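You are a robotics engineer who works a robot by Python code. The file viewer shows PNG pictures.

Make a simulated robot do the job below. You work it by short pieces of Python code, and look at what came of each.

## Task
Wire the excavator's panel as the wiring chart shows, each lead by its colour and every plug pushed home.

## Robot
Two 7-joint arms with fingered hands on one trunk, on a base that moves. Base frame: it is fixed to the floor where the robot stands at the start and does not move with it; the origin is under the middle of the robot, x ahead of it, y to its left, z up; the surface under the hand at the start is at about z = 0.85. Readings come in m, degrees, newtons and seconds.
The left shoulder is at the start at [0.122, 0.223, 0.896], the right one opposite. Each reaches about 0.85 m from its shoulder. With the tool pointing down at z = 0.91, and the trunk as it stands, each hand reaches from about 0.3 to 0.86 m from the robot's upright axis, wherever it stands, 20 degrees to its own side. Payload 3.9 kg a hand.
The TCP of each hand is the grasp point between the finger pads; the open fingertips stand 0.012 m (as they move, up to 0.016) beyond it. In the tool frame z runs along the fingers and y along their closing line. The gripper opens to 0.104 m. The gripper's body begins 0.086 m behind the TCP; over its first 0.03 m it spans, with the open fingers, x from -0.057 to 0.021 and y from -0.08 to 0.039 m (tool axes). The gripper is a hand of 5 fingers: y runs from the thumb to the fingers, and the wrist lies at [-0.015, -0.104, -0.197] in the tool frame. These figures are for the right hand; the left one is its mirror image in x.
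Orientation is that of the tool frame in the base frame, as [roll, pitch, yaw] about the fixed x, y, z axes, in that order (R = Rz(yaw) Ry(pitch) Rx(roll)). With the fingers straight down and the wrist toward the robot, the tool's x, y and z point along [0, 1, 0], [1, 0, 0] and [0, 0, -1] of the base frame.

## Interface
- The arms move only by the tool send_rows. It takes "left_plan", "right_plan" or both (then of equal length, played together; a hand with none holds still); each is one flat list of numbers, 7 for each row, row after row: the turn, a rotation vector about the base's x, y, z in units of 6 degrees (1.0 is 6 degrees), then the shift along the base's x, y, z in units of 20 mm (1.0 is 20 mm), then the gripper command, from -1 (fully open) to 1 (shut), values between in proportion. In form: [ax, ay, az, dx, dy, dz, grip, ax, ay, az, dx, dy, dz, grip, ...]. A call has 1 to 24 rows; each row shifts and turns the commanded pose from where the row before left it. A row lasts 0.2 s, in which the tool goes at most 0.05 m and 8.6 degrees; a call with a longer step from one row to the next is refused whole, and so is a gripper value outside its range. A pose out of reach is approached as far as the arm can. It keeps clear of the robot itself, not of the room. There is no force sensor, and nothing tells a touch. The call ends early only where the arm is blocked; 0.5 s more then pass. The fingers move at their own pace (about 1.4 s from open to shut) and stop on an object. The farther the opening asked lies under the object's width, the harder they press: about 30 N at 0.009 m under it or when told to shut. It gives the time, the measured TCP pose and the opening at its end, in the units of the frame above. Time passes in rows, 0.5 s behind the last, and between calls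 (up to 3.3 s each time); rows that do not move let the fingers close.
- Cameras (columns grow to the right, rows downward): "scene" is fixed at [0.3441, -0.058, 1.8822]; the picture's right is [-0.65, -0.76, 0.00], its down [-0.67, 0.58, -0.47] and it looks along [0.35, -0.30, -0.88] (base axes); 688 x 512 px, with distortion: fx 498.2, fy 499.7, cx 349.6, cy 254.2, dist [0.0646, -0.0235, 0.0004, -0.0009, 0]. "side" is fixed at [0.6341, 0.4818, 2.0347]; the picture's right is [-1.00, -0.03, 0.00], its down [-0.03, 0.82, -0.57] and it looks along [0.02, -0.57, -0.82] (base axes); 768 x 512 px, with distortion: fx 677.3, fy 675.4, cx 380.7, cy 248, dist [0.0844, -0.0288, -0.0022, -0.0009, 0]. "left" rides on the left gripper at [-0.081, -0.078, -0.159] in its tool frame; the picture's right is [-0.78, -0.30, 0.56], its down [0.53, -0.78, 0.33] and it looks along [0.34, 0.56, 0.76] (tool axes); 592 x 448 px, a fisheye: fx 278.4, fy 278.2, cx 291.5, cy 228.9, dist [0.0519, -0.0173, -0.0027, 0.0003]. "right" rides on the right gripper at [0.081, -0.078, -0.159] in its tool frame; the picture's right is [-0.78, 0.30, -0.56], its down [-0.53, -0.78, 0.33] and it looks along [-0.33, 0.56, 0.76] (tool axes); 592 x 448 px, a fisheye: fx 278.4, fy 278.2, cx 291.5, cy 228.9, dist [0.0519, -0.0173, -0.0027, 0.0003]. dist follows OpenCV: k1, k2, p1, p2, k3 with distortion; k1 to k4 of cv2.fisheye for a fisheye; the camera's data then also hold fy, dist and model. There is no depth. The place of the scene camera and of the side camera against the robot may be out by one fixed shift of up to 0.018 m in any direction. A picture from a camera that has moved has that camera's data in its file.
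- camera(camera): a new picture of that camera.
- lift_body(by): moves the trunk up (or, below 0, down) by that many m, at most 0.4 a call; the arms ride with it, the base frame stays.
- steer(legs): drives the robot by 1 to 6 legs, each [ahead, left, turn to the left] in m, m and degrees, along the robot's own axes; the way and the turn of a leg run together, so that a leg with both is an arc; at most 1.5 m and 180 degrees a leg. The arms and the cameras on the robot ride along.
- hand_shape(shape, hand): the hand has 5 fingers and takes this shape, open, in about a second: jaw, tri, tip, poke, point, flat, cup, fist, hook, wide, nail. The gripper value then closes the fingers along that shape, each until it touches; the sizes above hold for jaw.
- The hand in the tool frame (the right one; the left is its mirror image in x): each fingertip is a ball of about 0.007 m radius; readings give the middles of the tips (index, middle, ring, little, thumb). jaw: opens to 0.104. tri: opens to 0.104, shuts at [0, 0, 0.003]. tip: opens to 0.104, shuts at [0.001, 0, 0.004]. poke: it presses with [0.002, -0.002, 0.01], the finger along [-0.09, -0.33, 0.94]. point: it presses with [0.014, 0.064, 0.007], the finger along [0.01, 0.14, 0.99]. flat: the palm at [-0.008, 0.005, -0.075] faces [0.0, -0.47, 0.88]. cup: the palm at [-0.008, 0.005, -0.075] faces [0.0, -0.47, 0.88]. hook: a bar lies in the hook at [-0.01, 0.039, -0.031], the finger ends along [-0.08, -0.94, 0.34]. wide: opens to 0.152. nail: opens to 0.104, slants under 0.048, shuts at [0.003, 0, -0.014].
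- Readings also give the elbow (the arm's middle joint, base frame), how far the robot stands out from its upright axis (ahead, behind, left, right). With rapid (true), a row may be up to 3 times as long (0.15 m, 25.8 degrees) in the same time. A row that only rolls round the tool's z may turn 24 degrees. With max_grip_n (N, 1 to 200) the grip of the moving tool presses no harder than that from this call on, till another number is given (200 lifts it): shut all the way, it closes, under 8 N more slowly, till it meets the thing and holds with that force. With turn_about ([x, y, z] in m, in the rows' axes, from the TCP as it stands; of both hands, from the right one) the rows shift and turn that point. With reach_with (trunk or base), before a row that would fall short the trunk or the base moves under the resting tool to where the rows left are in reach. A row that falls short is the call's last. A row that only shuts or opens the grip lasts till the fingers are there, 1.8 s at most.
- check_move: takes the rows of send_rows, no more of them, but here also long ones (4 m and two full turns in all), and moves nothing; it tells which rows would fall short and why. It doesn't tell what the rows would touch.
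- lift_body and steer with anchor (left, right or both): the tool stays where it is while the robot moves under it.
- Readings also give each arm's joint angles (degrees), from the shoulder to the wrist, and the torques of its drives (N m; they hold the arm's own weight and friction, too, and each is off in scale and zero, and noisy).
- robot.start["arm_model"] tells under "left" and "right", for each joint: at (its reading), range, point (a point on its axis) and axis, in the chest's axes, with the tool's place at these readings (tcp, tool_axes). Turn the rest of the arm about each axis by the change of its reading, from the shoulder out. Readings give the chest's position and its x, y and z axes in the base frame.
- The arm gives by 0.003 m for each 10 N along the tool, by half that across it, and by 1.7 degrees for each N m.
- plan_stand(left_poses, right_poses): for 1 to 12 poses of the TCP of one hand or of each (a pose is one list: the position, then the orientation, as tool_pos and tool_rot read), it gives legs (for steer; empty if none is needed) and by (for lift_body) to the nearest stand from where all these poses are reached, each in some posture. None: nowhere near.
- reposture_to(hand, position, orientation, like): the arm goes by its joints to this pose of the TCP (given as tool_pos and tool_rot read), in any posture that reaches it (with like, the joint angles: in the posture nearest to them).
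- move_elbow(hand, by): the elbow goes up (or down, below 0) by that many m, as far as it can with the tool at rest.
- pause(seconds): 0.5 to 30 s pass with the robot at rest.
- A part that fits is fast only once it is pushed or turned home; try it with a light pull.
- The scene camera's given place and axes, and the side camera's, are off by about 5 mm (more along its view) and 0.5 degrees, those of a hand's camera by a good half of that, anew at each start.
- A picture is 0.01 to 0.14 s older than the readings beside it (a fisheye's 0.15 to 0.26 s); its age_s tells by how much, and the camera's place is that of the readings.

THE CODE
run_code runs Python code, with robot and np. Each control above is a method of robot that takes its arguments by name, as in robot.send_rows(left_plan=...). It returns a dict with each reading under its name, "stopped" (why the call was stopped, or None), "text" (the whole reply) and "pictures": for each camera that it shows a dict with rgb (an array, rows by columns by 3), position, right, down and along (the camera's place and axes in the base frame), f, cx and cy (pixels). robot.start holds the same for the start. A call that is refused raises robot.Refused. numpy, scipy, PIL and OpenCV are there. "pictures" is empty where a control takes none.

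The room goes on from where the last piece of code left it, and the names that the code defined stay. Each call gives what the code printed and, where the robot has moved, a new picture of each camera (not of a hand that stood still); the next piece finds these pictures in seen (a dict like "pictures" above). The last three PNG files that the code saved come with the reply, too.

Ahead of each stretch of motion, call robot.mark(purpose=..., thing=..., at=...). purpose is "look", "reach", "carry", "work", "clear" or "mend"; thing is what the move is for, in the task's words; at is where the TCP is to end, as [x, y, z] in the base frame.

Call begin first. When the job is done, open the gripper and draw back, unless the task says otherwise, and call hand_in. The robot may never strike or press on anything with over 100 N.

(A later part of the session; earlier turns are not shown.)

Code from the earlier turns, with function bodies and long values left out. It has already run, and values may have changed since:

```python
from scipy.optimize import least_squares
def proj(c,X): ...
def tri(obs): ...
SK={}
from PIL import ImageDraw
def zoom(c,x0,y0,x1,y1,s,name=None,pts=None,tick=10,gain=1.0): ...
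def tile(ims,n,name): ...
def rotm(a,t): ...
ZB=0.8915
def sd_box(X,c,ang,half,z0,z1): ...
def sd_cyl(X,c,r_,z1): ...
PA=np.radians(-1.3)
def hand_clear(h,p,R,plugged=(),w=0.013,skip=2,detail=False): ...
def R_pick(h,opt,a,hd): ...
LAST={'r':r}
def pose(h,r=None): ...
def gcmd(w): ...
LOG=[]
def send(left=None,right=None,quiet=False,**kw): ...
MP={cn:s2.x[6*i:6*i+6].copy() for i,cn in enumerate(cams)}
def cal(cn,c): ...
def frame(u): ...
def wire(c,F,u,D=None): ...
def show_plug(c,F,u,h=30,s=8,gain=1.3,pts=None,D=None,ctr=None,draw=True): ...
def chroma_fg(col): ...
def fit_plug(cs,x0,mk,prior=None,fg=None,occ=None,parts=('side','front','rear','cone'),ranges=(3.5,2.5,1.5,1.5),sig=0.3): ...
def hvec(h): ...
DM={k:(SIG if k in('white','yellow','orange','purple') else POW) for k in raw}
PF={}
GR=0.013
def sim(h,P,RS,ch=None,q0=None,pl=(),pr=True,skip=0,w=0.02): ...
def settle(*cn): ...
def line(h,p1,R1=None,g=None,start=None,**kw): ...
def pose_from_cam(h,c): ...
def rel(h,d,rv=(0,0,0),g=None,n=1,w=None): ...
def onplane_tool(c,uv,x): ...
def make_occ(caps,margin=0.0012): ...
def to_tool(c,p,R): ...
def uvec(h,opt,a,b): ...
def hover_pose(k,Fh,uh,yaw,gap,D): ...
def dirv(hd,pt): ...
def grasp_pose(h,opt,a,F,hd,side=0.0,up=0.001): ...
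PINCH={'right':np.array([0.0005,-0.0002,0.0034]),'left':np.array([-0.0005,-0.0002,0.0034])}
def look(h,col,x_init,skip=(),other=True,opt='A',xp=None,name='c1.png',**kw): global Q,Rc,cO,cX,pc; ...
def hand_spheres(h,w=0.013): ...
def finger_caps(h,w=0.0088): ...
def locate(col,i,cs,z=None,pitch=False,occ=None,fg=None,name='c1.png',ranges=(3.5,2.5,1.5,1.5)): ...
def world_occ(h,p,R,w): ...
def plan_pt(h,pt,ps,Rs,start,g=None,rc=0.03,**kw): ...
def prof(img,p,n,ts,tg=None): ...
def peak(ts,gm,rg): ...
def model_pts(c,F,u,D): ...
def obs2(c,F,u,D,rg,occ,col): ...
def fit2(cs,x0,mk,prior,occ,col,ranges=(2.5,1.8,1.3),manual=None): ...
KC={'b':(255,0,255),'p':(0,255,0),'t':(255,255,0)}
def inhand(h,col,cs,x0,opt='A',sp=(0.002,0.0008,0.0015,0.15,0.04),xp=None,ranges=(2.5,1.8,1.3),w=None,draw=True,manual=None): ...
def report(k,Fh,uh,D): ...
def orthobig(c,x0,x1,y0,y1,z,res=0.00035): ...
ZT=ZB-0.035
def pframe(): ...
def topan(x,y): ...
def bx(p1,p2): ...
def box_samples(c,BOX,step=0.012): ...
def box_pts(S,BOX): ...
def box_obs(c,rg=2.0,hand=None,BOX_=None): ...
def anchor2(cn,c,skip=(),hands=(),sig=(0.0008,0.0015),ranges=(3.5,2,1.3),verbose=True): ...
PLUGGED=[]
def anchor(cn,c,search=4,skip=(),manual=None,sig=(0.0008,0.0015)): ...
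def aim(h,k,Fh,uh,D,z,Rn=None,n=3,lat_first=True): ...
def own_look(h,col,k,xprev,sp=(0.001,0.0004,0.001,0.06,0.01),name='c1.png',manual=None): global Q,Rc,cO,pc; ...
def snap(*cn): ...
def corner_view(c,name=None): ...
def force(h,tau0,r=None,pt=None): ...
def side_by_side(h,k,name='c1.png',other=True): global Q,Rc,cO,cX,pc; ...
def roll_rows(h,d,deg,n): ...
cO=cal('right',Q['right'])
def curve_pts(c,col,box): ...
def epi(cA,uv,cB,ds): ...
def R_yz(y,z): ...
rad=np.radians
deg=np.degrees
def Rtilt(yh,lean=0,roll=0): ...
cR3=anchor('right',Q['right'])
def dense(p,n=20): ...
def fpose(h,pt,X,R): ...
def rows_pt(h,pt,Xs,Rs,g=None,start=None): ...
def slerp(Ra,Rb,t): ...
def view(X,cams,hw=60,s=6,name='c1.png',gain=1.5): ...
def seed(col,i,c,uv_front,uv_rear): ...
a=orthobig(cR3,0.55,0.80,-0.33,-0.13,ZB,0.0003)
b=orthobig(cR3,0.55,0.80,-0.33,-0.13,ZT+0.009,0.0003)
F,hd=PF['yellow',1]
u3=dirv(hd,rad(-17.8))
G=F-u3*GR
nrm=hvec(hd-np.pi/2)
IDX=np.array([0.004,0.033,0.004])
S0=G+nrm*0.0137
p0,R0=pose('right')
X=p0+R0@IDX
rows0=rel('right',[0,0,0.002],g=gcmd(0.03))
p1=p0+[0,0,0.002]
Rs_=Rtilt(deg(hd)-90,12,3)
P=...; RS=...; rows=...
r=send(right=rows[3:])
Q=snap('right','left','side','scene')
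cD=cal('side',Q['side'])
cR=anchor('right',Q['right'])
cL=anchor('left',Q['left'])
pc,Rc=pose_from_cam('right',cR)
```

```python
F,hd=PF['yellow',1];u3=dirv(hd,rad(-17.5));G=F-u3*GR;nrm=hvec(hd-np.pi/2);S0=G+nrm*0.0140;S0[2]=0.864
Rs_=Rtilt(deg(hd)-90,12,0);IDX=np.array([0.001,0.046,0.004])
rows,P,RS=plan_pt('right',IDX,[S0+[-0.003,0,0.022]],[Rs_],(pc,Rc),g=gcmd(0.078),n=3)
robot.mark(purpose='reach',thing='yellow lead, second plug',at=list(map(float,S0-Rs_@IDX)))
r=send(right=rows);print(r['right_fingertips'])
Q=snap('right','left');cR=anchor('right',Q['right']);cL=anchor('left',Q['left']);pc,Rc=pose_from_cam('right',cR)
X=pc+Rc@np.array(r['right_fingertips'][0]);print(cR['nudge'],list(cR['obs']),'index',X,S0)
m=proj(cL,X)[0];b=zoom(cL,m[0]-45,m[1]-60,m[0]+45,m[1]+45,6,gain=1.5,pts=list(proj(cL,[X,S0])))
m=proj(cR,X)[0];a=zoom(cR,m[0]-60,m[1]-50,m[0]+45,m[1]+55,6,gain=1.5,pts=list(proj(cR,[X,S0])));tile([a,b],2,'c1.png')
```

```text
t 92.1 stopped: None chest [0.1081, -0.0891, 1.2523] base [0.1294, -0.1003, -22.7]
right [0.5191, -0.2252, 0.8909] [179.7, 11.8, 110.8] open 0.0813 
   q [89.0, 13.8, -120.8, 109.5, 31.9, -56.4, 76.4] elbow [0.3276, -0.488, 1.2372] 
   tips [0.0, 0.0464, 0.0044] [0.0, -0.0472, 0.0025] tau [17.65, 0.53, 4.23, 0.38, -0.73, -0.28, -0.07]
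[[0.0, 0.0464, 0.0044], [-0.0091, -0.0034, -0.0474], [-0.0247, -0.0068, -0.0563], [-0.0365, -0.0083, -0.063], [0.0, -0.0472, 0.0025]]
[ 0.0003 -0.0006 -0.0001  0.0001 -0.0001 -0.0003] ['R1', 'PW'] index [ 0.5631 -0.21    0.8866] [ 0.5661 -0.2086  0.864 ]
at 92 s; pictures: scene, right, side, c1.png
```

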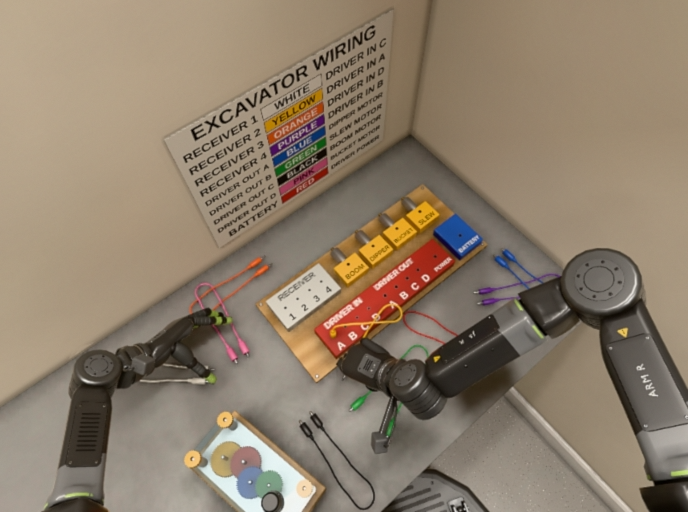

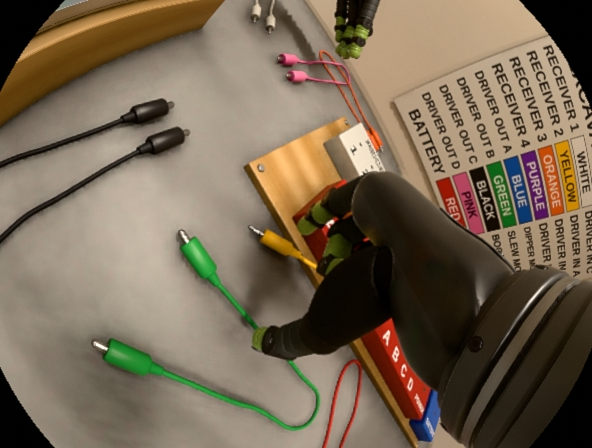

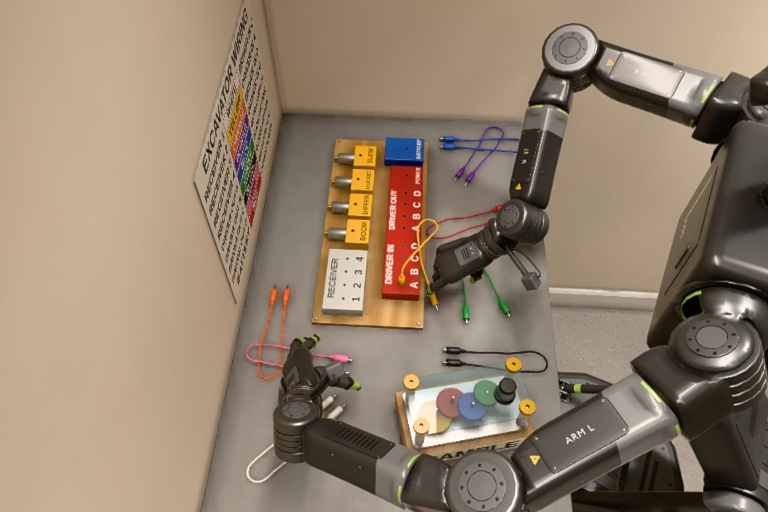

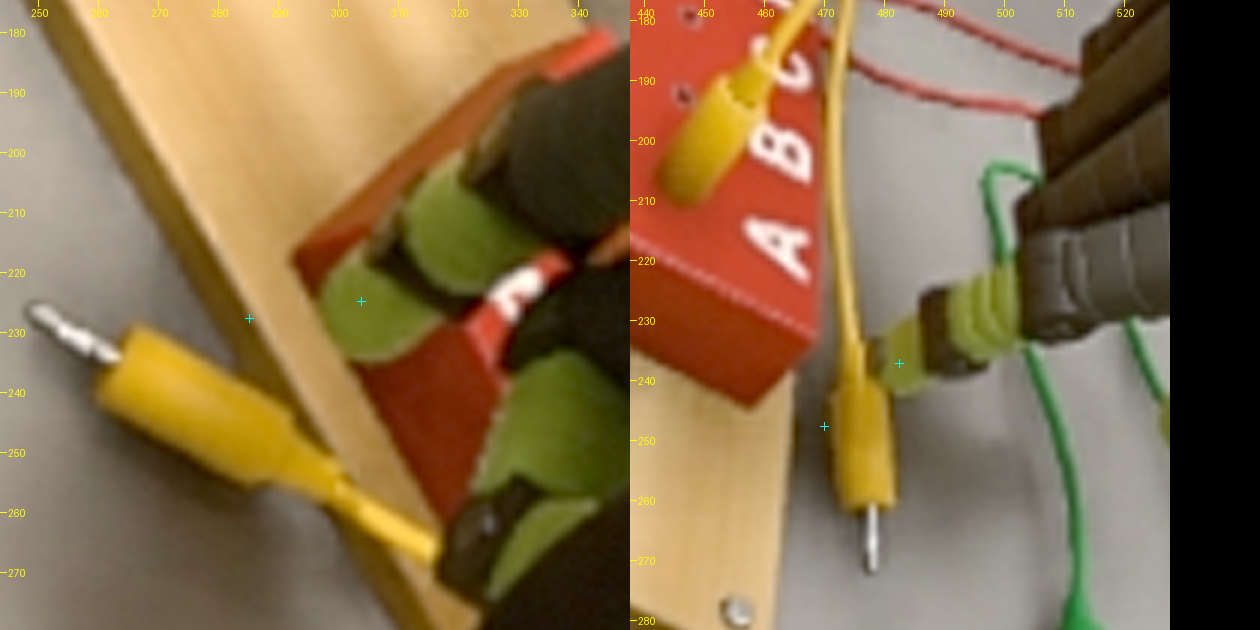

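```python
IDX=np.array(r['right_fingertips'][0]);X=pc+Rc@IDX;sw=-hvec(rad(8))
Xs=[S0+[0,0,0.010],S0+[0,0,0.001],S0+sw*0.003,S0+sw*0.012-[0,0,0.002],S0+sw*0.020-[0,0,0.003],S0+sw*0.024-[0,0,0.003]]
rows,P,RS=rows_pt('right',IDX,Xs,[Rs_]*6,start=(pc,Rc))
robot.mark(purpose='reach',thing='yellow lead, second plug (draw it off the board edge)',at=list(map(float,P[-1])))
r=send(right=rows)
Q=snap('right','left','side');cD=cal('side',Q['side']);cR=anchor('right',Q['right']);cL=anchor('left',Q['left']);pc,Rc=pose_from_cam('right',cR)
X=pc+Rc@np.array(r['right_fingertips'][0]);print(cR['nudge'],list(cR['obs']),'index',X)
m=proj(cL,X)[0];b=zoom(cL,m[0]-45,m[1]-60,m[0]+45,m[1]+45,6,gain=1.5)
m=proj(cR,X)[0];a=zoom(cR,m[0]-60,m[1]-50,m[0]+45,m[1]+55,6,gain=1.5);tile([a,b],2,'c1.png')
```

```text
t 93.5 stopped: None chest [0.108, -0.089, 1.2526] base [0.1294, -0.1003, -22.7]
right [0.4973, -0.2263, 0.8667] [179.9, 12.5, 110.8] open 0.0822 
   q [84.9, 14.6, -122.0, 111.1, 26.3, -59.2, 78.4] elbow [0.3246, -0.4938, 1.2149] 
   tips [0.0, 0.0464, 0.0044] [-0.0009, -0.0465, 0.0033] tau [16.23, 0.03, 4.26, 1.02, -0.85, -0.36, 0.02]
[0. 0. 0. 0. 0. 0.] [] index [ 0.5427 -0.2118  0.8631]
at 94 s; pictures: scene, right, side, c1.png
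```

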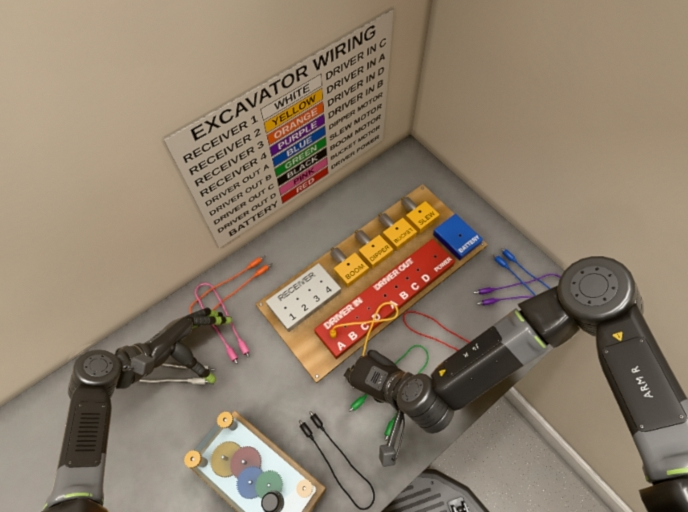

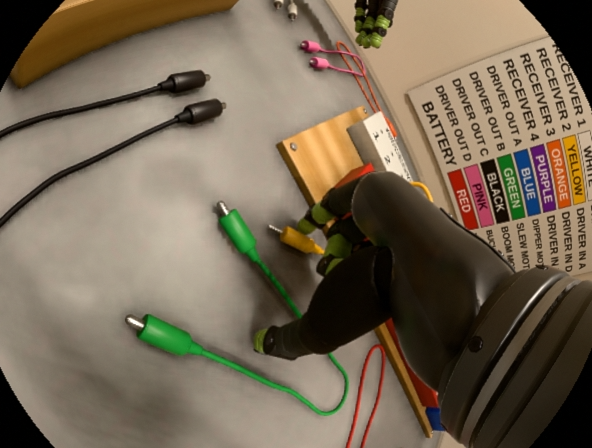

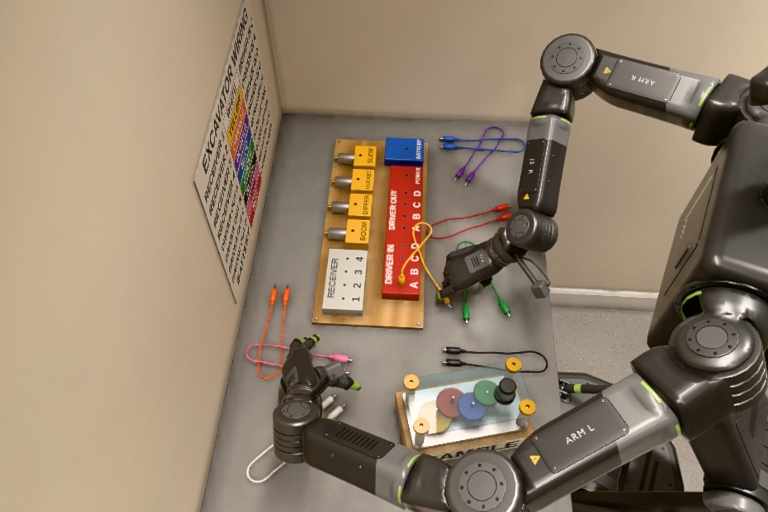

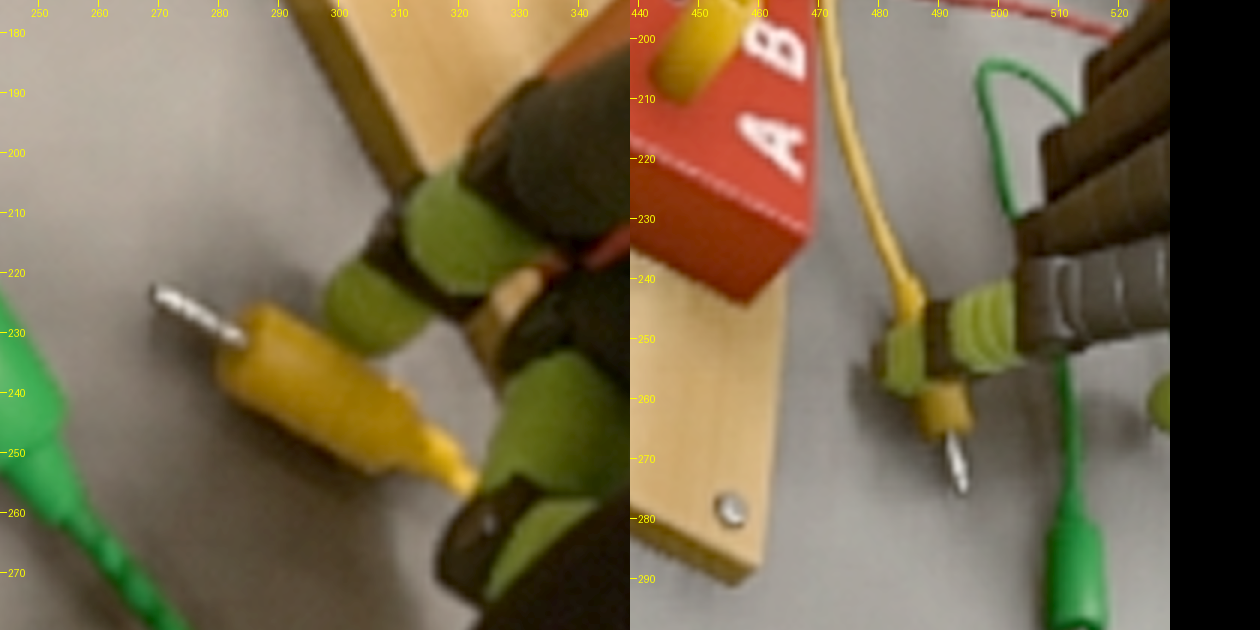

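```python
F0=PF['yellow',1][0];PF['yellow',1]=(np.array([0.5255,-0.2045,0.8565]),rad(113))
def locate3(col,i,cs,p0=0.0,occ=None,name='c1.png',ranges=(3.5,2.5,1.5,1.5),sp=0.2,size=340):
    F,hd=PF[col,i];D=DM[col];mk=lambda x:(x[:3],dirv(x[3],x[4]),D);z=F[2] if F[2]>ZT+0.012 else ZT+D['R']
    x,OB,s=fit_plug(cs,np.r_[F,hd,p0],mk,prior=lambda x:np.array([(x[2]-z)/0.0006,(x[4]-p0)/sp,(x[0]-F[0])/0.01,(x[1]-F[1])/0.01]),fg=chroma_fg(col),occ=occ,ranges=ranges)
    print(col,i,x[:3],np.round(deg(x[3:]),1),'moved',np.round((x[:3]-F)*1000,1),[len(o) for o in OB],'rms %.2f'%np.sqrt(np.mean(s.fun**2)));PF[col,i]=(x[:3].copy(),x[3]);PIT[col,i]=x[4]
    ims=[]
    for c,ob in zip(cs,OB):
        px=np.linalg.norm(np.diff(proj(c,[x[:3],x[:3]+0.001*c['right']]),axis=0));hh=int(np.clip(28*px,14,45))
        ims.append(show_plug(c,*mk(x)[:2],h=hh,s=int(240/hh),D=D,pts=[tuple(o[1])+((255,0,255),) for o in ob]).resize((size,size)))
    if name: tile(ims,len(ims),name)
    return ims
PIT={}
print(tri([(cR,(269,222.5)),(cL,(494,276.5))]),tri([(cR,(284,231.5)),(cL,(492,265.5))]))
Fs=tri([(cR,(283,231)),(cL,(491.7,265))])[0];PF['yellow',1]=(np.r_[Fs[:2],0.8566],rad(113))
locate3('yellow',1,[cR],p0=rad(-17.5),sp=0.02)
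F,hd=PF['yellow',1];GR=0.016;G=F-dirv(hd,PIT['yellow',1])*GR;print('G',G)
Rg=Rtilt(deg(hd)-90,13,0);PN=np.array([0.0026,-0.0006,-0.0144])
X=pc+Rc@PN;T=G+[0,0,0.013];print(X,T)
Xs=[X+(T-X)*[a,a,b] for a,b in((.15,0),(.45,.1),(.75,.4),(1,.8),(1,1))]
rows,P,RS=rows_pt('right',PN,Xs,list(slerp(Rc,Rg,[.2,.5,.8,1,1])),start=(pc,Rc),g=gcmd(0.021));sim('right',P,RS,pl=PLUGGED)
```

```text
(array([ 0.5191, -0.193 ,  0.8547]), [array([-1.2, -0.5]), array([ 0.1, -0.7])]) (array([ 0.525 , -0.2056,  0.8578]), [array([-0.6, -0.2]), array([ 0. , -0.4])])
yellow 1 [ 0.526  -0.2071  0.8572] [120.1  -5.1] moved [ 0.7 -1.5  0.6] [46] rms 1.61
G [ 0.5339 -0.2209  0.8587]
[ 0.4964 -0.2224  0.8808] [ 0.5339 -0.2209  0.8717]
right 5 rows; joint margin [24 24 24 24 24] 
 arm [178 178 179 181 182] 
 hand [23 22 19 10 10] 
 q end [  86.   13. -123.  102.   30.  -46.   67.]
at 94 s; pictures: c1.png
```

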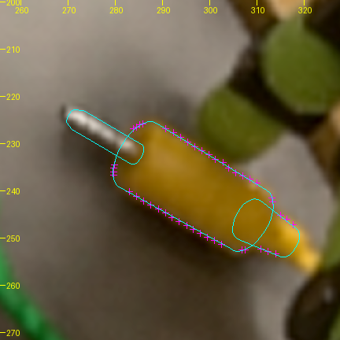

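```python
Rg=Rtilt(deg(hd)-92,20,0)
rows,P,RS=rows_pt('right',PN,Xs,list(slerp(Rc,Rg,[.2,.5,.8,1,1])),start=(pc,Rc),g=[gcmd(w) for w in(0.074,0.058,0.04,0.021,0.021)])
robot.mark(purpose='reach',thing='yellow lead, second plug',at=list(map(float,G-Rg@PN)))
r=send(right=rows,max_grip_n=5)
Q=snap('right','left','side');cD=cal('side',Q['side']);cR=anchor('right',Q['right']);cL=anchor('left',Q['left']);pc,Rc=pose_from_cam('right',cR)
print(cR['nudge'],list(cR['obs']),'pinch',pc+Rc@PN)
occ=world_occ('right',pc,Rc,0.021)
locate3('yellow',1,[cR,cL],p0=rad(-10),occ=occ,size=480)
```

```text
t 95.5 stopped: None chest [0.1074, -0.0878, 1.2561] base [0.1294, -0.1003, -22.7]
right [0.5379, -0.2267, 0.8576] [-179.7, 19.9, 118.1] open 0.0315 
   q [80.5, 12.2, -119.0, 102.4, 24.7, -57.2, 64.9] elbow [0.3285, -0.4811, 1.1936] 
   tips [0.0024, 0.0197, -0.0143] [0.0021, -0.0219, -0.015] tau [17.46, 0.03, 4.17, 1.13, -1.04, -0.23, 0.0]
[ 0.0002  0.0004 -0.0014 -0.      0.0005  0.001 ] ['OA', 'OB', 'OC', 'OD'] pinch [ 0.5343 -0.2222  0.8679]
yellow 1 [ 0.5214 -0.2072  0.8571] [129.6 -11.8] moved [-4.6 -0.1 -0.1] [40, 29] rms 0.84
at 96 s; pictures: scene, right, side, c1.png
```

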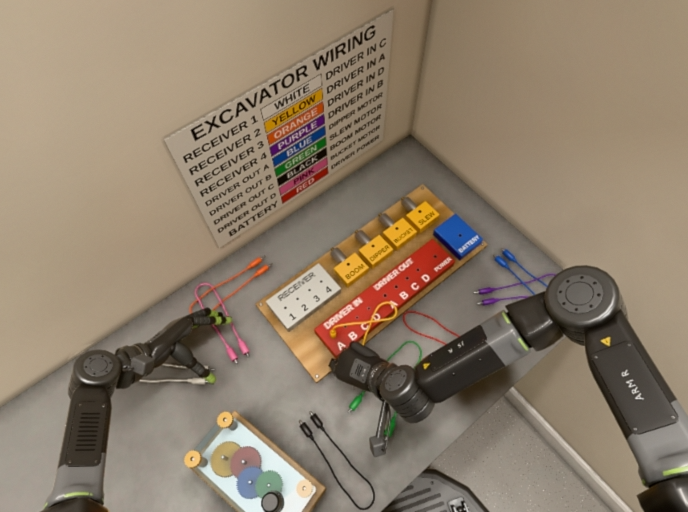

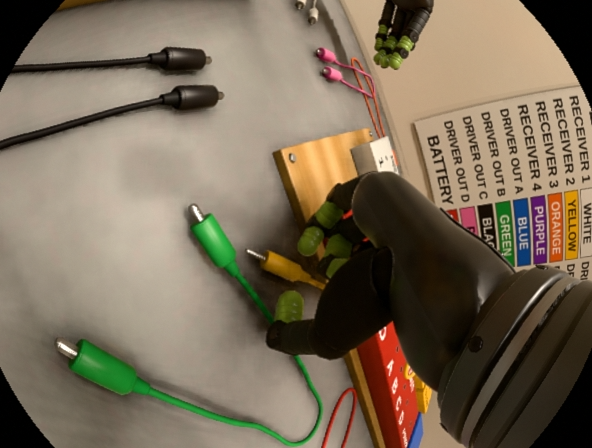

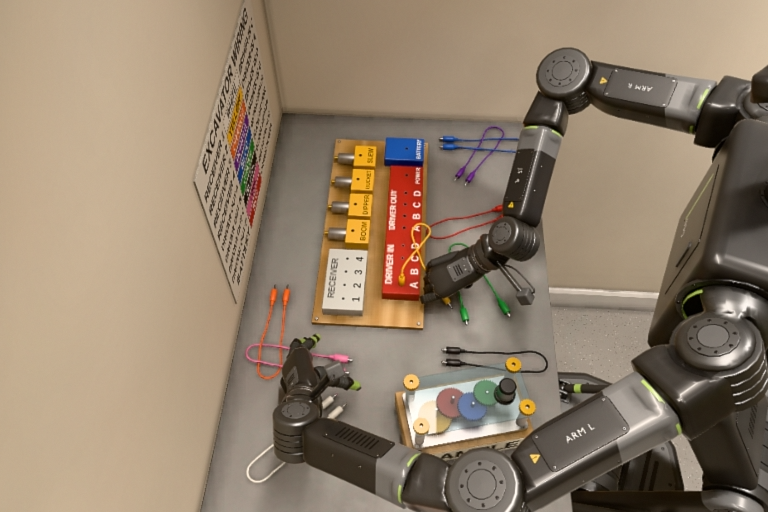

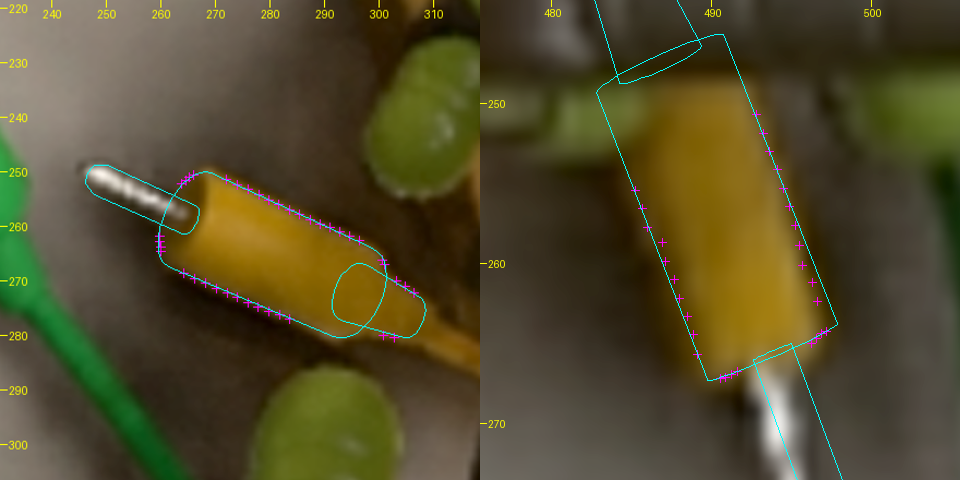

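```python
Q=snap('right','left','side');cD=cal('side',Q['side']);cR=anchor('right',Q['right']);cL=anchor('left',Q['left']);pc,Rc=pose_from_cam('right',cR)
print(cR['nudge'],list(cR['obs']),'pinch',pc+Rc@PN)
F,hd=PF['yellow',1];ims=[]
for c,hh in((cR,50),(cL,24),(cD,16)):
    m=proj(c,F)[0];ims.append(zoom(c,m[0]-hh,m[1]-hh,m[0]+hh,m[1]+hh,int(250/hh),gain=1.7))
tile(ims,3,'c1.png')
```

```text
[ 0.0001  0.0012 -0.001   0.0002  0.0005  0.0005] ['OA', 'OB', 'OC', 'OD'] pinch [ 0.5342 -0.2214  0.8683]
at 96 s; pictures: c1.png
```

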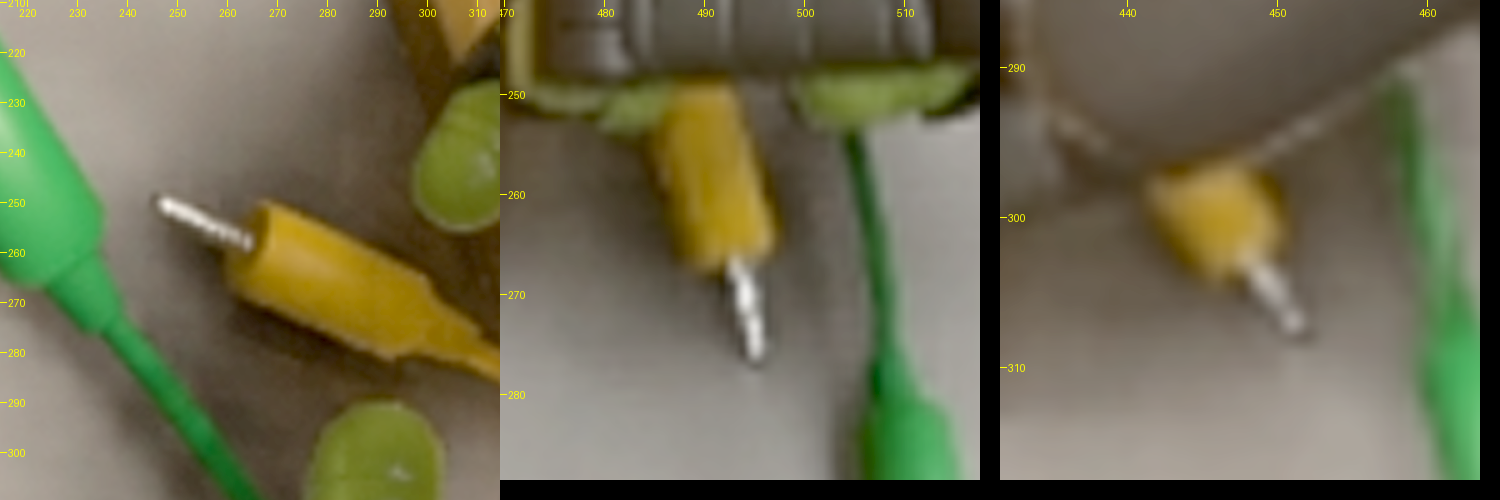

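```python
a=tri([(cR,(246,250)),(cL,(495.3,277)),(cD,(451.4,307.6))]);b=tri([(cR,(264.5,258.5)),(cL,(492.8,265.5)),(cD,(448,302.3))]);print(a,b)
u=a[0]-b[0];print(np.linalg.norm(u),deg(np.arctan2(u[1],u[0])),deg(np.arcsin(u[2]/np.linalg.norm(u))))
PF['yellow',1]=(b[0]*[1,1,0]+[0,0,0.8567],rad(124))
locate3('yellow',1,[cR],p0=rad(-17),sp=0.003,size=480)
F,hd=PF['yellow',1];print(F-dirv(hd,PIT['yellow',1])*GR)
```

```text
(array([ 0.5146, -0.1963,  0.8517]), [array([-0.1, -0. ]), array([-0.1, -0.7]), array([0.2, 0.4])]) (array([ 0.5222, -0.2068,  0.8561]), [array([0.3, 0.4]), array([0.1, 0.4]), array([-0.1, -0.1])])
0.013735372223226 125.8842152713371 -18.617072926979677
yellow 1 [ 0.5213 -0.2063  0.8569] [127.1 -17. ] moved [-0.9  0.5  0.2] [46] rms 0.68
[ 0.5305 -0.2185  0.8615]
at 96 s; pictures: c1.png
```

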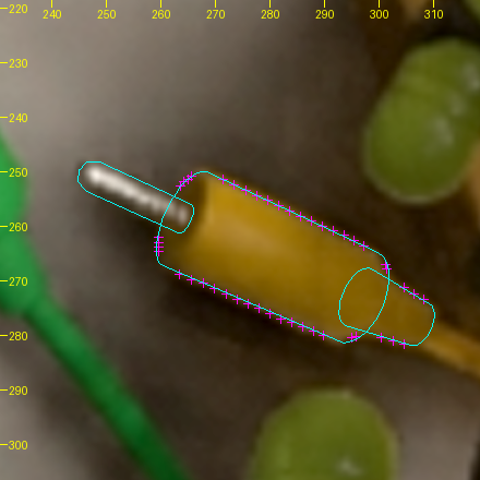

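```python
PINCH['right']=PN.copy()
G=np.array([0.531,-0.219,0.8612]);Rg=Rtilt(36,14,0);X=pc+Rc@PN;T=G-[0,0,0.0008]
rows,P,RS=rows_pt('right',PN,[X+(T-X)*[.6,.6,.1],X+(T-X)*[1,1,.6],T],list(slerp(Rc,Rg,[.5,.9,1])),start=(pc,Rc))
robot.mark(purpose='reach',thing='yellow lead, second plug',at=list(map(float,P[-1])))
r=send(right=np.r_[rows,rel('right',[0,0,0],g=1,n=2)],max_grip_n=5)
Q=snap('right');cR=anchor('right',Q['right']);pc,Rc=pose_from_cam('right',cR);print(cR['nudge'],list(cR['obs']),'pinch',pc+Rc@PN,T)
m=proj(cR,pc+Rc@PN)[0];zoom(cR,m[0]-50,m[1]-40,m[0]+40,m[1]+40,7,'c1.png',gain=1.7)
```

```text
t 98.6 stopped: None chest [0.1074, -0.0878, 1.2561] base [0.1294, -0.1003, -22.7]
right [0.5351, -0.222, 0.8503] [179.8, 14.1, 125.8] open 0.0062 
   q [81.2, 15.3, -119.9, 101.1, 27.4, -43.9, 58.7] elbow [0.3183, -0.4954, 1.1989] 
   tips [0.0043, 0.0103, -0.0139] [0.0037, -0.0133, -0.0151] tau [17.44, -0.23, 4.28, 0.77, -0.68, 0.13, 0.0]
[-0.0004 -0.0005 -0.0002 -0.0001  0.0003 -0.0005] ['OC', 'OD'] pinch [ 0.5306 -0.2184  0.8616] [ 0.531  -0.219   0.8604]
at 99 s; pictures: scene, right, side, c1.png
```

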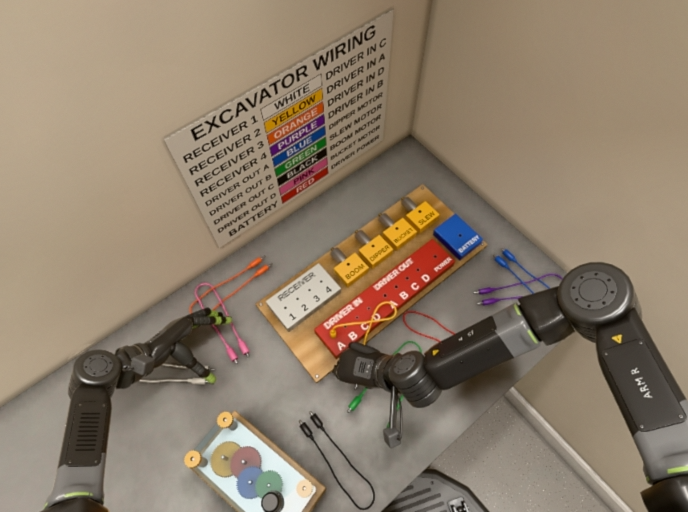

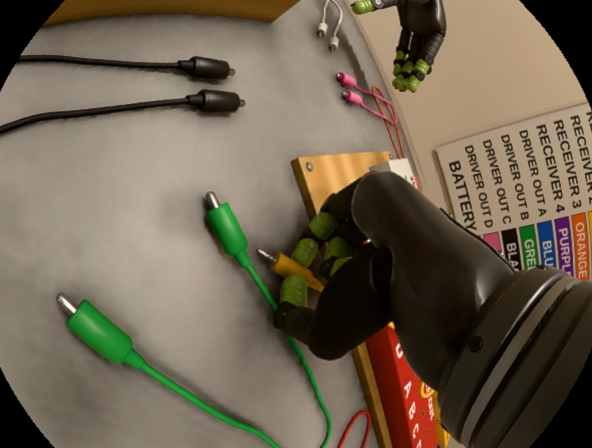

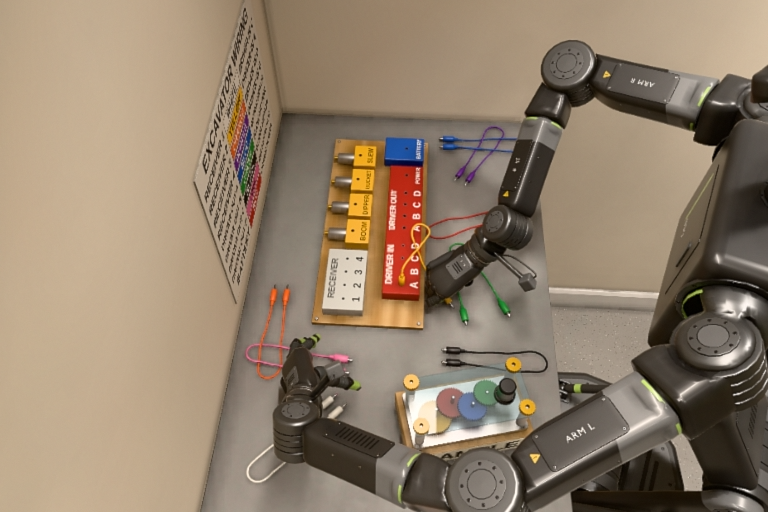

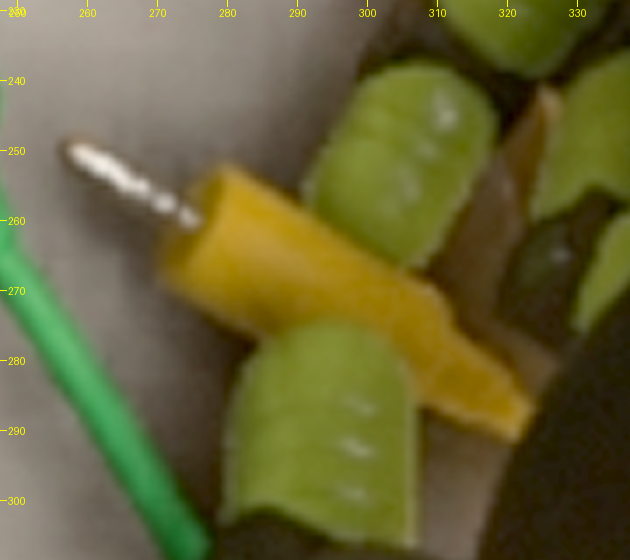

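```python
t=np.array(LAST['r']['right_fingertips']);mid=(t[0]+t[4])/2;print(mid)
x0=np.r_[mid,rad(31),0]
x,Fh,uh=look('right','yellow',x0,other=False,sp=(0.002,0.0005,0.0015,0.1,0.04))
print('rel to tips line',np.round((x[:3]-mid)*1000,2),'across',np.round((x[:3]-mid)@np.array([-np.sin(x[3]),0,np.cos(x[3])])*1000,2), 'world G',pc+Rc@x[:3])
print(cL['position'])
```

```text
[ 0.004  -0.0015 -0.0145]
sockets ['OC', 'OD'] nudge [-0.4 -0.5 -0.2 -0.1  0.3 -0.4]
pinch [  2.53  -1.77 -12.76] a,b [27.8   3.86] tip [29.01  0.25  1.2 ] [32] rms 1.50 bias [0.05]
rel to tips line [-1.47 -0.27  1.74] across 2.22 world G [ 0.53   -0.2195  0.8601]
[0.7188 0.0502 1.0862]
at 99 s; pictures: c1.png
```

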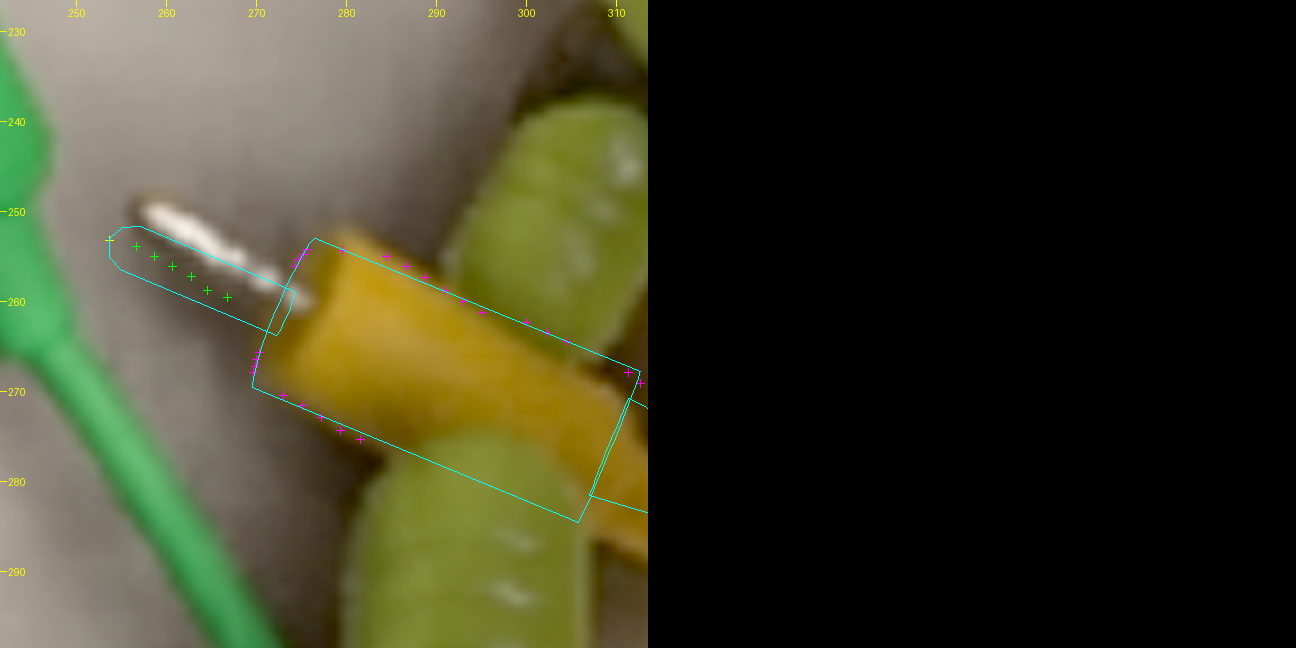

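```python
def inhand2(h,col,cs,x0,xp=None,sp=(0.002,0.0005,0.0015,0.12,0.03),opt='A',manual=None,w=None,size=560,gr=None,coarse=(4,2.5,1.5),fine=(1.2,1.0)):
    D=DM[col];xp=np.array(x0 if xp is None else xp);gr=gr or GR;sp=np.array(sp)
    mk=lambda x:(x[:3]+uvec(h,opt,x[3],x[4])*gr,uvec(h,opt,x[3],x[4]),D)
    occ=make_occ(finger_caps(h,w or 2*D['R']),0.0006);x=np.array(x0,float)
    if manual:
        f=lambda x:np.concatenate([(x-xp)/sp]+[(proj(cs[j],mk(x)[0]+mk(x)[1]*(D['Lp']-D['rp']))[0]-uv)/0.2 for j,uv in manual.items()])
        x=least_squares(f,x,x_scale=0.001).x
    if coarse and not manual: x,OB,s=fit_plug(cs,x,mk,prior=lambda x:(x-xp)/sp,fg=chroma_fg(col),occ=occ,ranges=coarse)
    x,OB,s=fit2(cs,x[:5],mk,lambda x:(x-xp)/sp,occ,col,((2,)+fine if manual else fine),manual)
    F,u,_=mk(x);tip=F+u*D['Lp']
    print('pinch',np.round(x[:3]*1000,2),'a,b',np.round(deg(x[3:]),1),'tip',np.round(tip*1000,2),[len(o) for o in OB],'rms %.2f'%np.sqrt(np.mean(s.fun**2)))
    return x,F,u,OB
def draw_fit(c,F,u,D,ob=(),extra=(),hw=26,size=600,ctr=None,gain=1.7):
    px=np.linalg.norm(np.diff(proj(c,[F,F+0.001*c['right']]),axis=0));hh=int(np.clip(hw*px,12,60));s=max(2,int(size/2/hh))
    m=np.round(proj(c,F-u*0.002 if ctr is None else ctr)[0]).astype(int);x0,y0=m-hh
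    im=zoom(c,x0,y0,x0+2*hh,y0+2*hh,s,gain=gain,tick=5 if hh<25 else 10);d=ImageDraw.Draw(im);T=lambda z:tuple(((z-[x0,y0]+.5)*s-.5).tolist())
    for p in wire(c,F,u,D):
        q=[T(z) for z in p]
        for a_,b_ in zip(q,q[1:]+q[:1]):
            L=max(2,int(np.hypot(a_[0]-b_[0],a_[1]-b_[1])/4))
            for t in np.arange(L)/L: d.point((a_[0]+(b_[0]-a_[0])*t,a_[1]+(b_[1]-a_[1])*t),fill=(0,255,255))
    for o in ob: X,Y=T(o[1]);d.ellipse([X-1,Y-1,X+1,Y+1],fill=KC[o[4]])
    for X3 in extra:
        X,Y=T(proj(c,X3)[0]);d.line([X-4,Y,X+4,Y],fill=(255,255,0));d.line([X,Y-4,X,Y+4],fill=(255,255,0))
    return im
cT=to_tool(cO,pc,Rc);x,Fh,uh,OB=inhand2('right','yellow',[cT],x0)
print('across',np.round((x[:3]-mid)@np.array([-np.sin(x[3]),0,np.cos(x[3])])*1000,2), 'world G',pc+Rc@x[:3])
draw_fit(cT,Fh,uh,DM['yellow'],OB[0]).save('c1.png')
```

```text
pinch [ 0.71 -1.58 -9.86] a,b [ 1.5 -0.4] tip [30.7  -1.78 -9.09] [36] rms 1.15
across 4.72 world G [ 0.5316 -0.2214  0.8577]
at 99 s; pictures: c1.png
```

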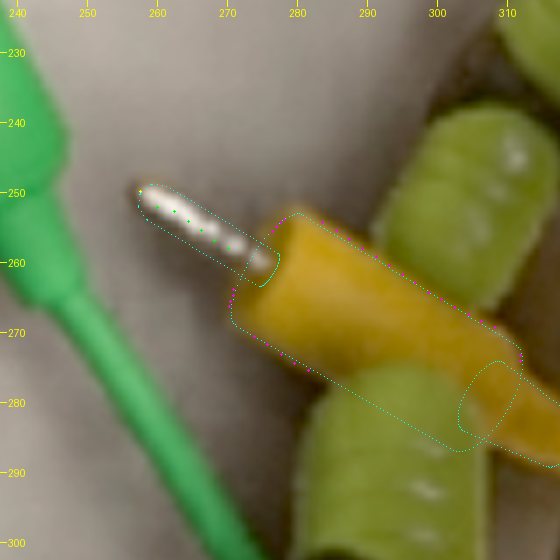

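```python
def Rtilt(yh,lean=0,roll=0):
    """tool y heads to yh; lean>0: little-finger side low (option A, right hand); roll>0: thumb side lower"""
    R=R_yz(hvec(rad(yh)),[0,0,-1]);return R@rotm(np.array([0,1.,0]),rad(lean))@rotm(np.array([1.,0,0]),-rad(roll))
print(np.abs(Rtilt(36,14)-R_pick('right','A',14,126)).max(), np.abs(Rtilt(36,14)-R_pick('right','A',rad(14),126)).max())
x,Fh,uh,OB=inhand2('right','yellow',[cT],np.r_[mid,rad(4),0]);print('world G',pc+Rc@x[:3],Rc@uh)
Rg=Rtilt(36,14,0);X=pc+Rc@PN;T=np.array([0.531,-0.219,0.8602])
rows,P,RS=rows_pt('right',PN,[X+(T-X)*t for t in(0,.2,.5,.8,1)],list(slerp(Rc,Rg,[.15,.42,.7,.92,1])),start=(pc,Rc),g=gcmd(0.02))
sim('right',P,RS,pl=PLUGGED);print(hand_clear('right',P[-1],RS[-1],PLUGGED,0.02,2,True))
```

```text
1.1102230246251565e-16 0.2376572646496216
pinch [ 0.59 -1.59 -9.95] a,b [2.5 0.1] tip [30.56 -1.56 -8.62] [36] rms 0.97
world G [ 0.5316 -0.2214  0.8578] [-0.5624  0.7766 -0.2838]
right 5 rows; joint margin [25 22 16 13 21] 
 arm [171 170 177 181 164] 
 hand [ 3  3  1 -4 -5] 
 q end [  86.   17. -126.   88.   94.  -14.   13.]
{'table': (5.6, 6), 'board': (7.0, 2), 'blocks': (-5.0, 16)}
at 99 s; pictures: none, as the robot has not moved
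```

```python
def env_parts(X,plugged=()):
    d={}
    d['table']=sd_box(X,np.array([0.715,0]),PA,(0.4,1.0),0.80,ZT)
    d['back']=0.9385+0.0227*X[...,1]-X[...,0]
    d['rwall']=X[...,1]+0.733+0.0227*(X[...,0]-0.33)
    d['gear']=np.minimum(np.minimum(sd_box(X,np.array([0.506,0.0405]),np.radians(12.6),(0.11,0.061),0.8,0.904),sd_box(X,np.array([0.506,0.0405]),np.radians(12.6),(0.103,0.053),0.8,0.99)),sd_cyl(X,np.array([0.4452,0.0358]),0.02,1.016))
    d['board']=sd_box(X,np.array([0.678,-0.398]),PA,(0.11,0.251),0.8,ZT+0.011)
    d['blocks']=np.minimum.reduce([sd_box(X,np.array([0.7308,-0.2387]),PA,(0.04,0.071),0.8,ZB),sd_box(X,np.array([0.6147,-0.377]),PA,(0.036,0.170),0.8,ZB),
        sd_box(X,np.array([0.615,-0.599]),PA,(0.045,0.04),0.8,ZB),sd_box(X,np.array([0.733,-0.467]),PA,(0.05,0.14),0.8,ZB)])
    if len(plugged):
        d['plugs']=np.minimum.reduce([np.minimum(sd_cyl(X,SK[k],0.0065,ZB+0.027),sd_cyl(X,SK[k],0.004,ZB+0.037)) for k in plugged])
    return d
for yh,ln,ro in((36,14,0),(30,12,3),(28,12,3),(30,10,4)):
    R=Rtilt(yh,ln,ro);print(yh,ln,ro,hand_clear('right',T-R@PN,R,PLUGGED,0.02,2,True))
def ball(c,X,r):
    v=X-c['position'];v/=np.linalg.norm(v);e=frame(v);return proj(c,[X+r*(np.cos(t)*e[0]+np.sin(t)*e[1]) for t in np.linspace(0,2*np.pi,40)])
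S=hand_spheres('right',0.0096)
pts=list(ball(cT,t[0] if False else np.array(LAST['r']['right_fingertips'][0]),0.007))+list(ball(cT,np.array(LAST['r']['right_fingertips'][4]),0.007))+list(ball(cT,S[11,:3],0.008))[::2]
zoom(cT,255,225,345,315,9,'c1.png',gain=2,pts=pts);print(cT['position'],MP['right'])
```

```text
36 14 0 {'table': (5.6, 6), 'board': (6.5, 2), 'blocks': (-2.3, 16)}
30 12 3 {'table': (3.8, 6), 'board': (6.0, 2), 'blocks': (3.7, 16)}
28 12 3 {'table': (3.8, 6), 'board': (5.5, 2), 'blocks': (3.5, 3)}
30 10 4 {'table': (3.3, 6), 'board': (6.5, 2), 'blocks': (5.2, 16)}
[ 0.0787 -0.0807 -0.1567] [-0.0003  0.0039  0.0013  0.      0.0047  0.0004]
at 99 s; pictures: c1.png
```

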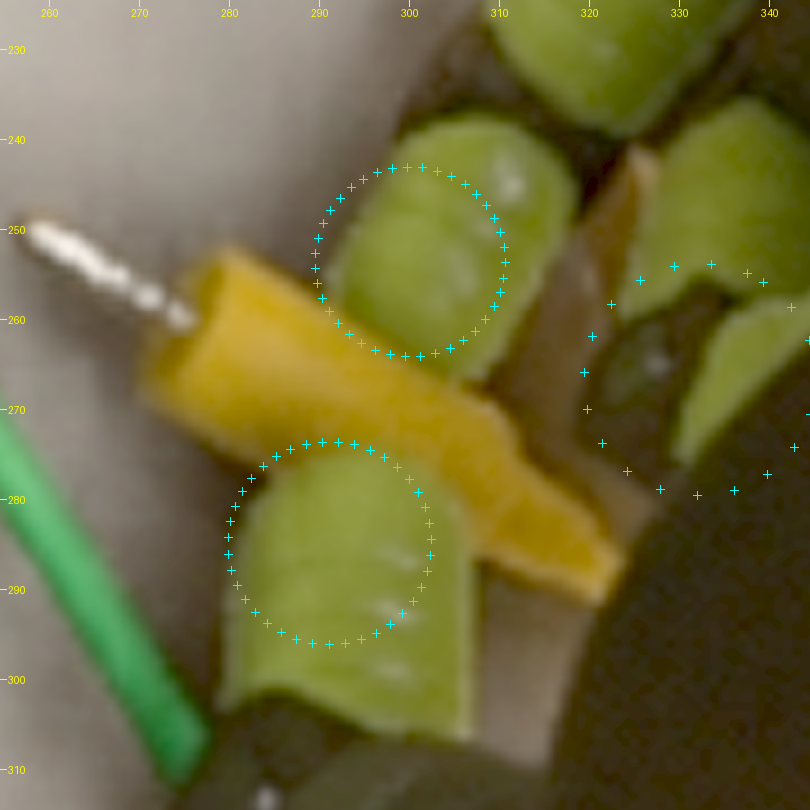

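```python
PN=np.array([0.0023,-0.002,-0.014]);PINCH['right']=PN.copy()
Rg=Rtilt(30,12,2.5);X=pc+Rc@PN
rows,P,RS=rows_pt('right',PN,[X+(T-X)*t for t in(.1,.4,.8,1)],list(slerp(Rc,Rg,[.2,.52,.84,1])),start=(pc,Rc),g=gcmd(0.019))
sim('right',P,RS,pl=PLUGGED)
robot.mark(purpose='mend',thing='yellow lead, second plug (regrip with the right lean)',at=list(map(float,P[-1])))
r=send(right=np.r_[rel('right',[0,0,0],g=gcmd(0.019)),rows],max_grip_n=5)
Q=snap('right','left');cR=anchor('right',Q['right']);cL=anchor('left',Q['left']);pc,Rc=pose_from_cam('right',cR);print(cR['nudge'],list(cR['obs']),'pinch',pc+Rc@PN,T)
occ=world_occ('right',pc,Rc,0.019)
locate3('yellow',1,[cR],p0=rad(-17),sp=0.01,occ=occ,size=480);F,hd=PF['yellow',1];print(F-dirv(hd,PIT['yellow',1])*GR)
```

```text
right 4 rows; joint margin [28 27 24 20] 
 arm [166 159 157 160] 
 hand [4 3 2 2] 
 q end [  85.   18. -127.   93.   49.  -14.   60.]
t 100.7 stopped: None chest [0.1075, -0.088, 1.2561] base [0.1294, -0.1003, -22.7]
right [0.5333, -0.2154, 0.8469] [177.4, -11.8, 120.0] open 0.0191 
   q [82.3, 19.8, -121.8, 93.2, 51.3, -17.9, 53.9] elbow [0.304, -0.5196, 1.2037] 
   tips [0.0018, 0.017, -0.0127] [0.0018, -0.0171, -0.0154] tau [18.71, 0.4, 4.41, 0.77, -0.22, 0.74, 0.03]
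[ 0.0002  0.0002 -0.0005  0.0004  0.0004  0.0001] ['R1', 'R2', 'R3'] pinch [ 0.5313 -0.2183  0.8614] [ 0.531  -0.219   0.8602]
yellow 1 [ 0.5195 -0.2063  0.8576] [127.8 -17.3] moved [-1.8 -0.   0.7] [33] rms 0.60
[ 0.5289 -0.2184  0.8624]
at 101 s; pictures: scene, right, side, c1.png
```

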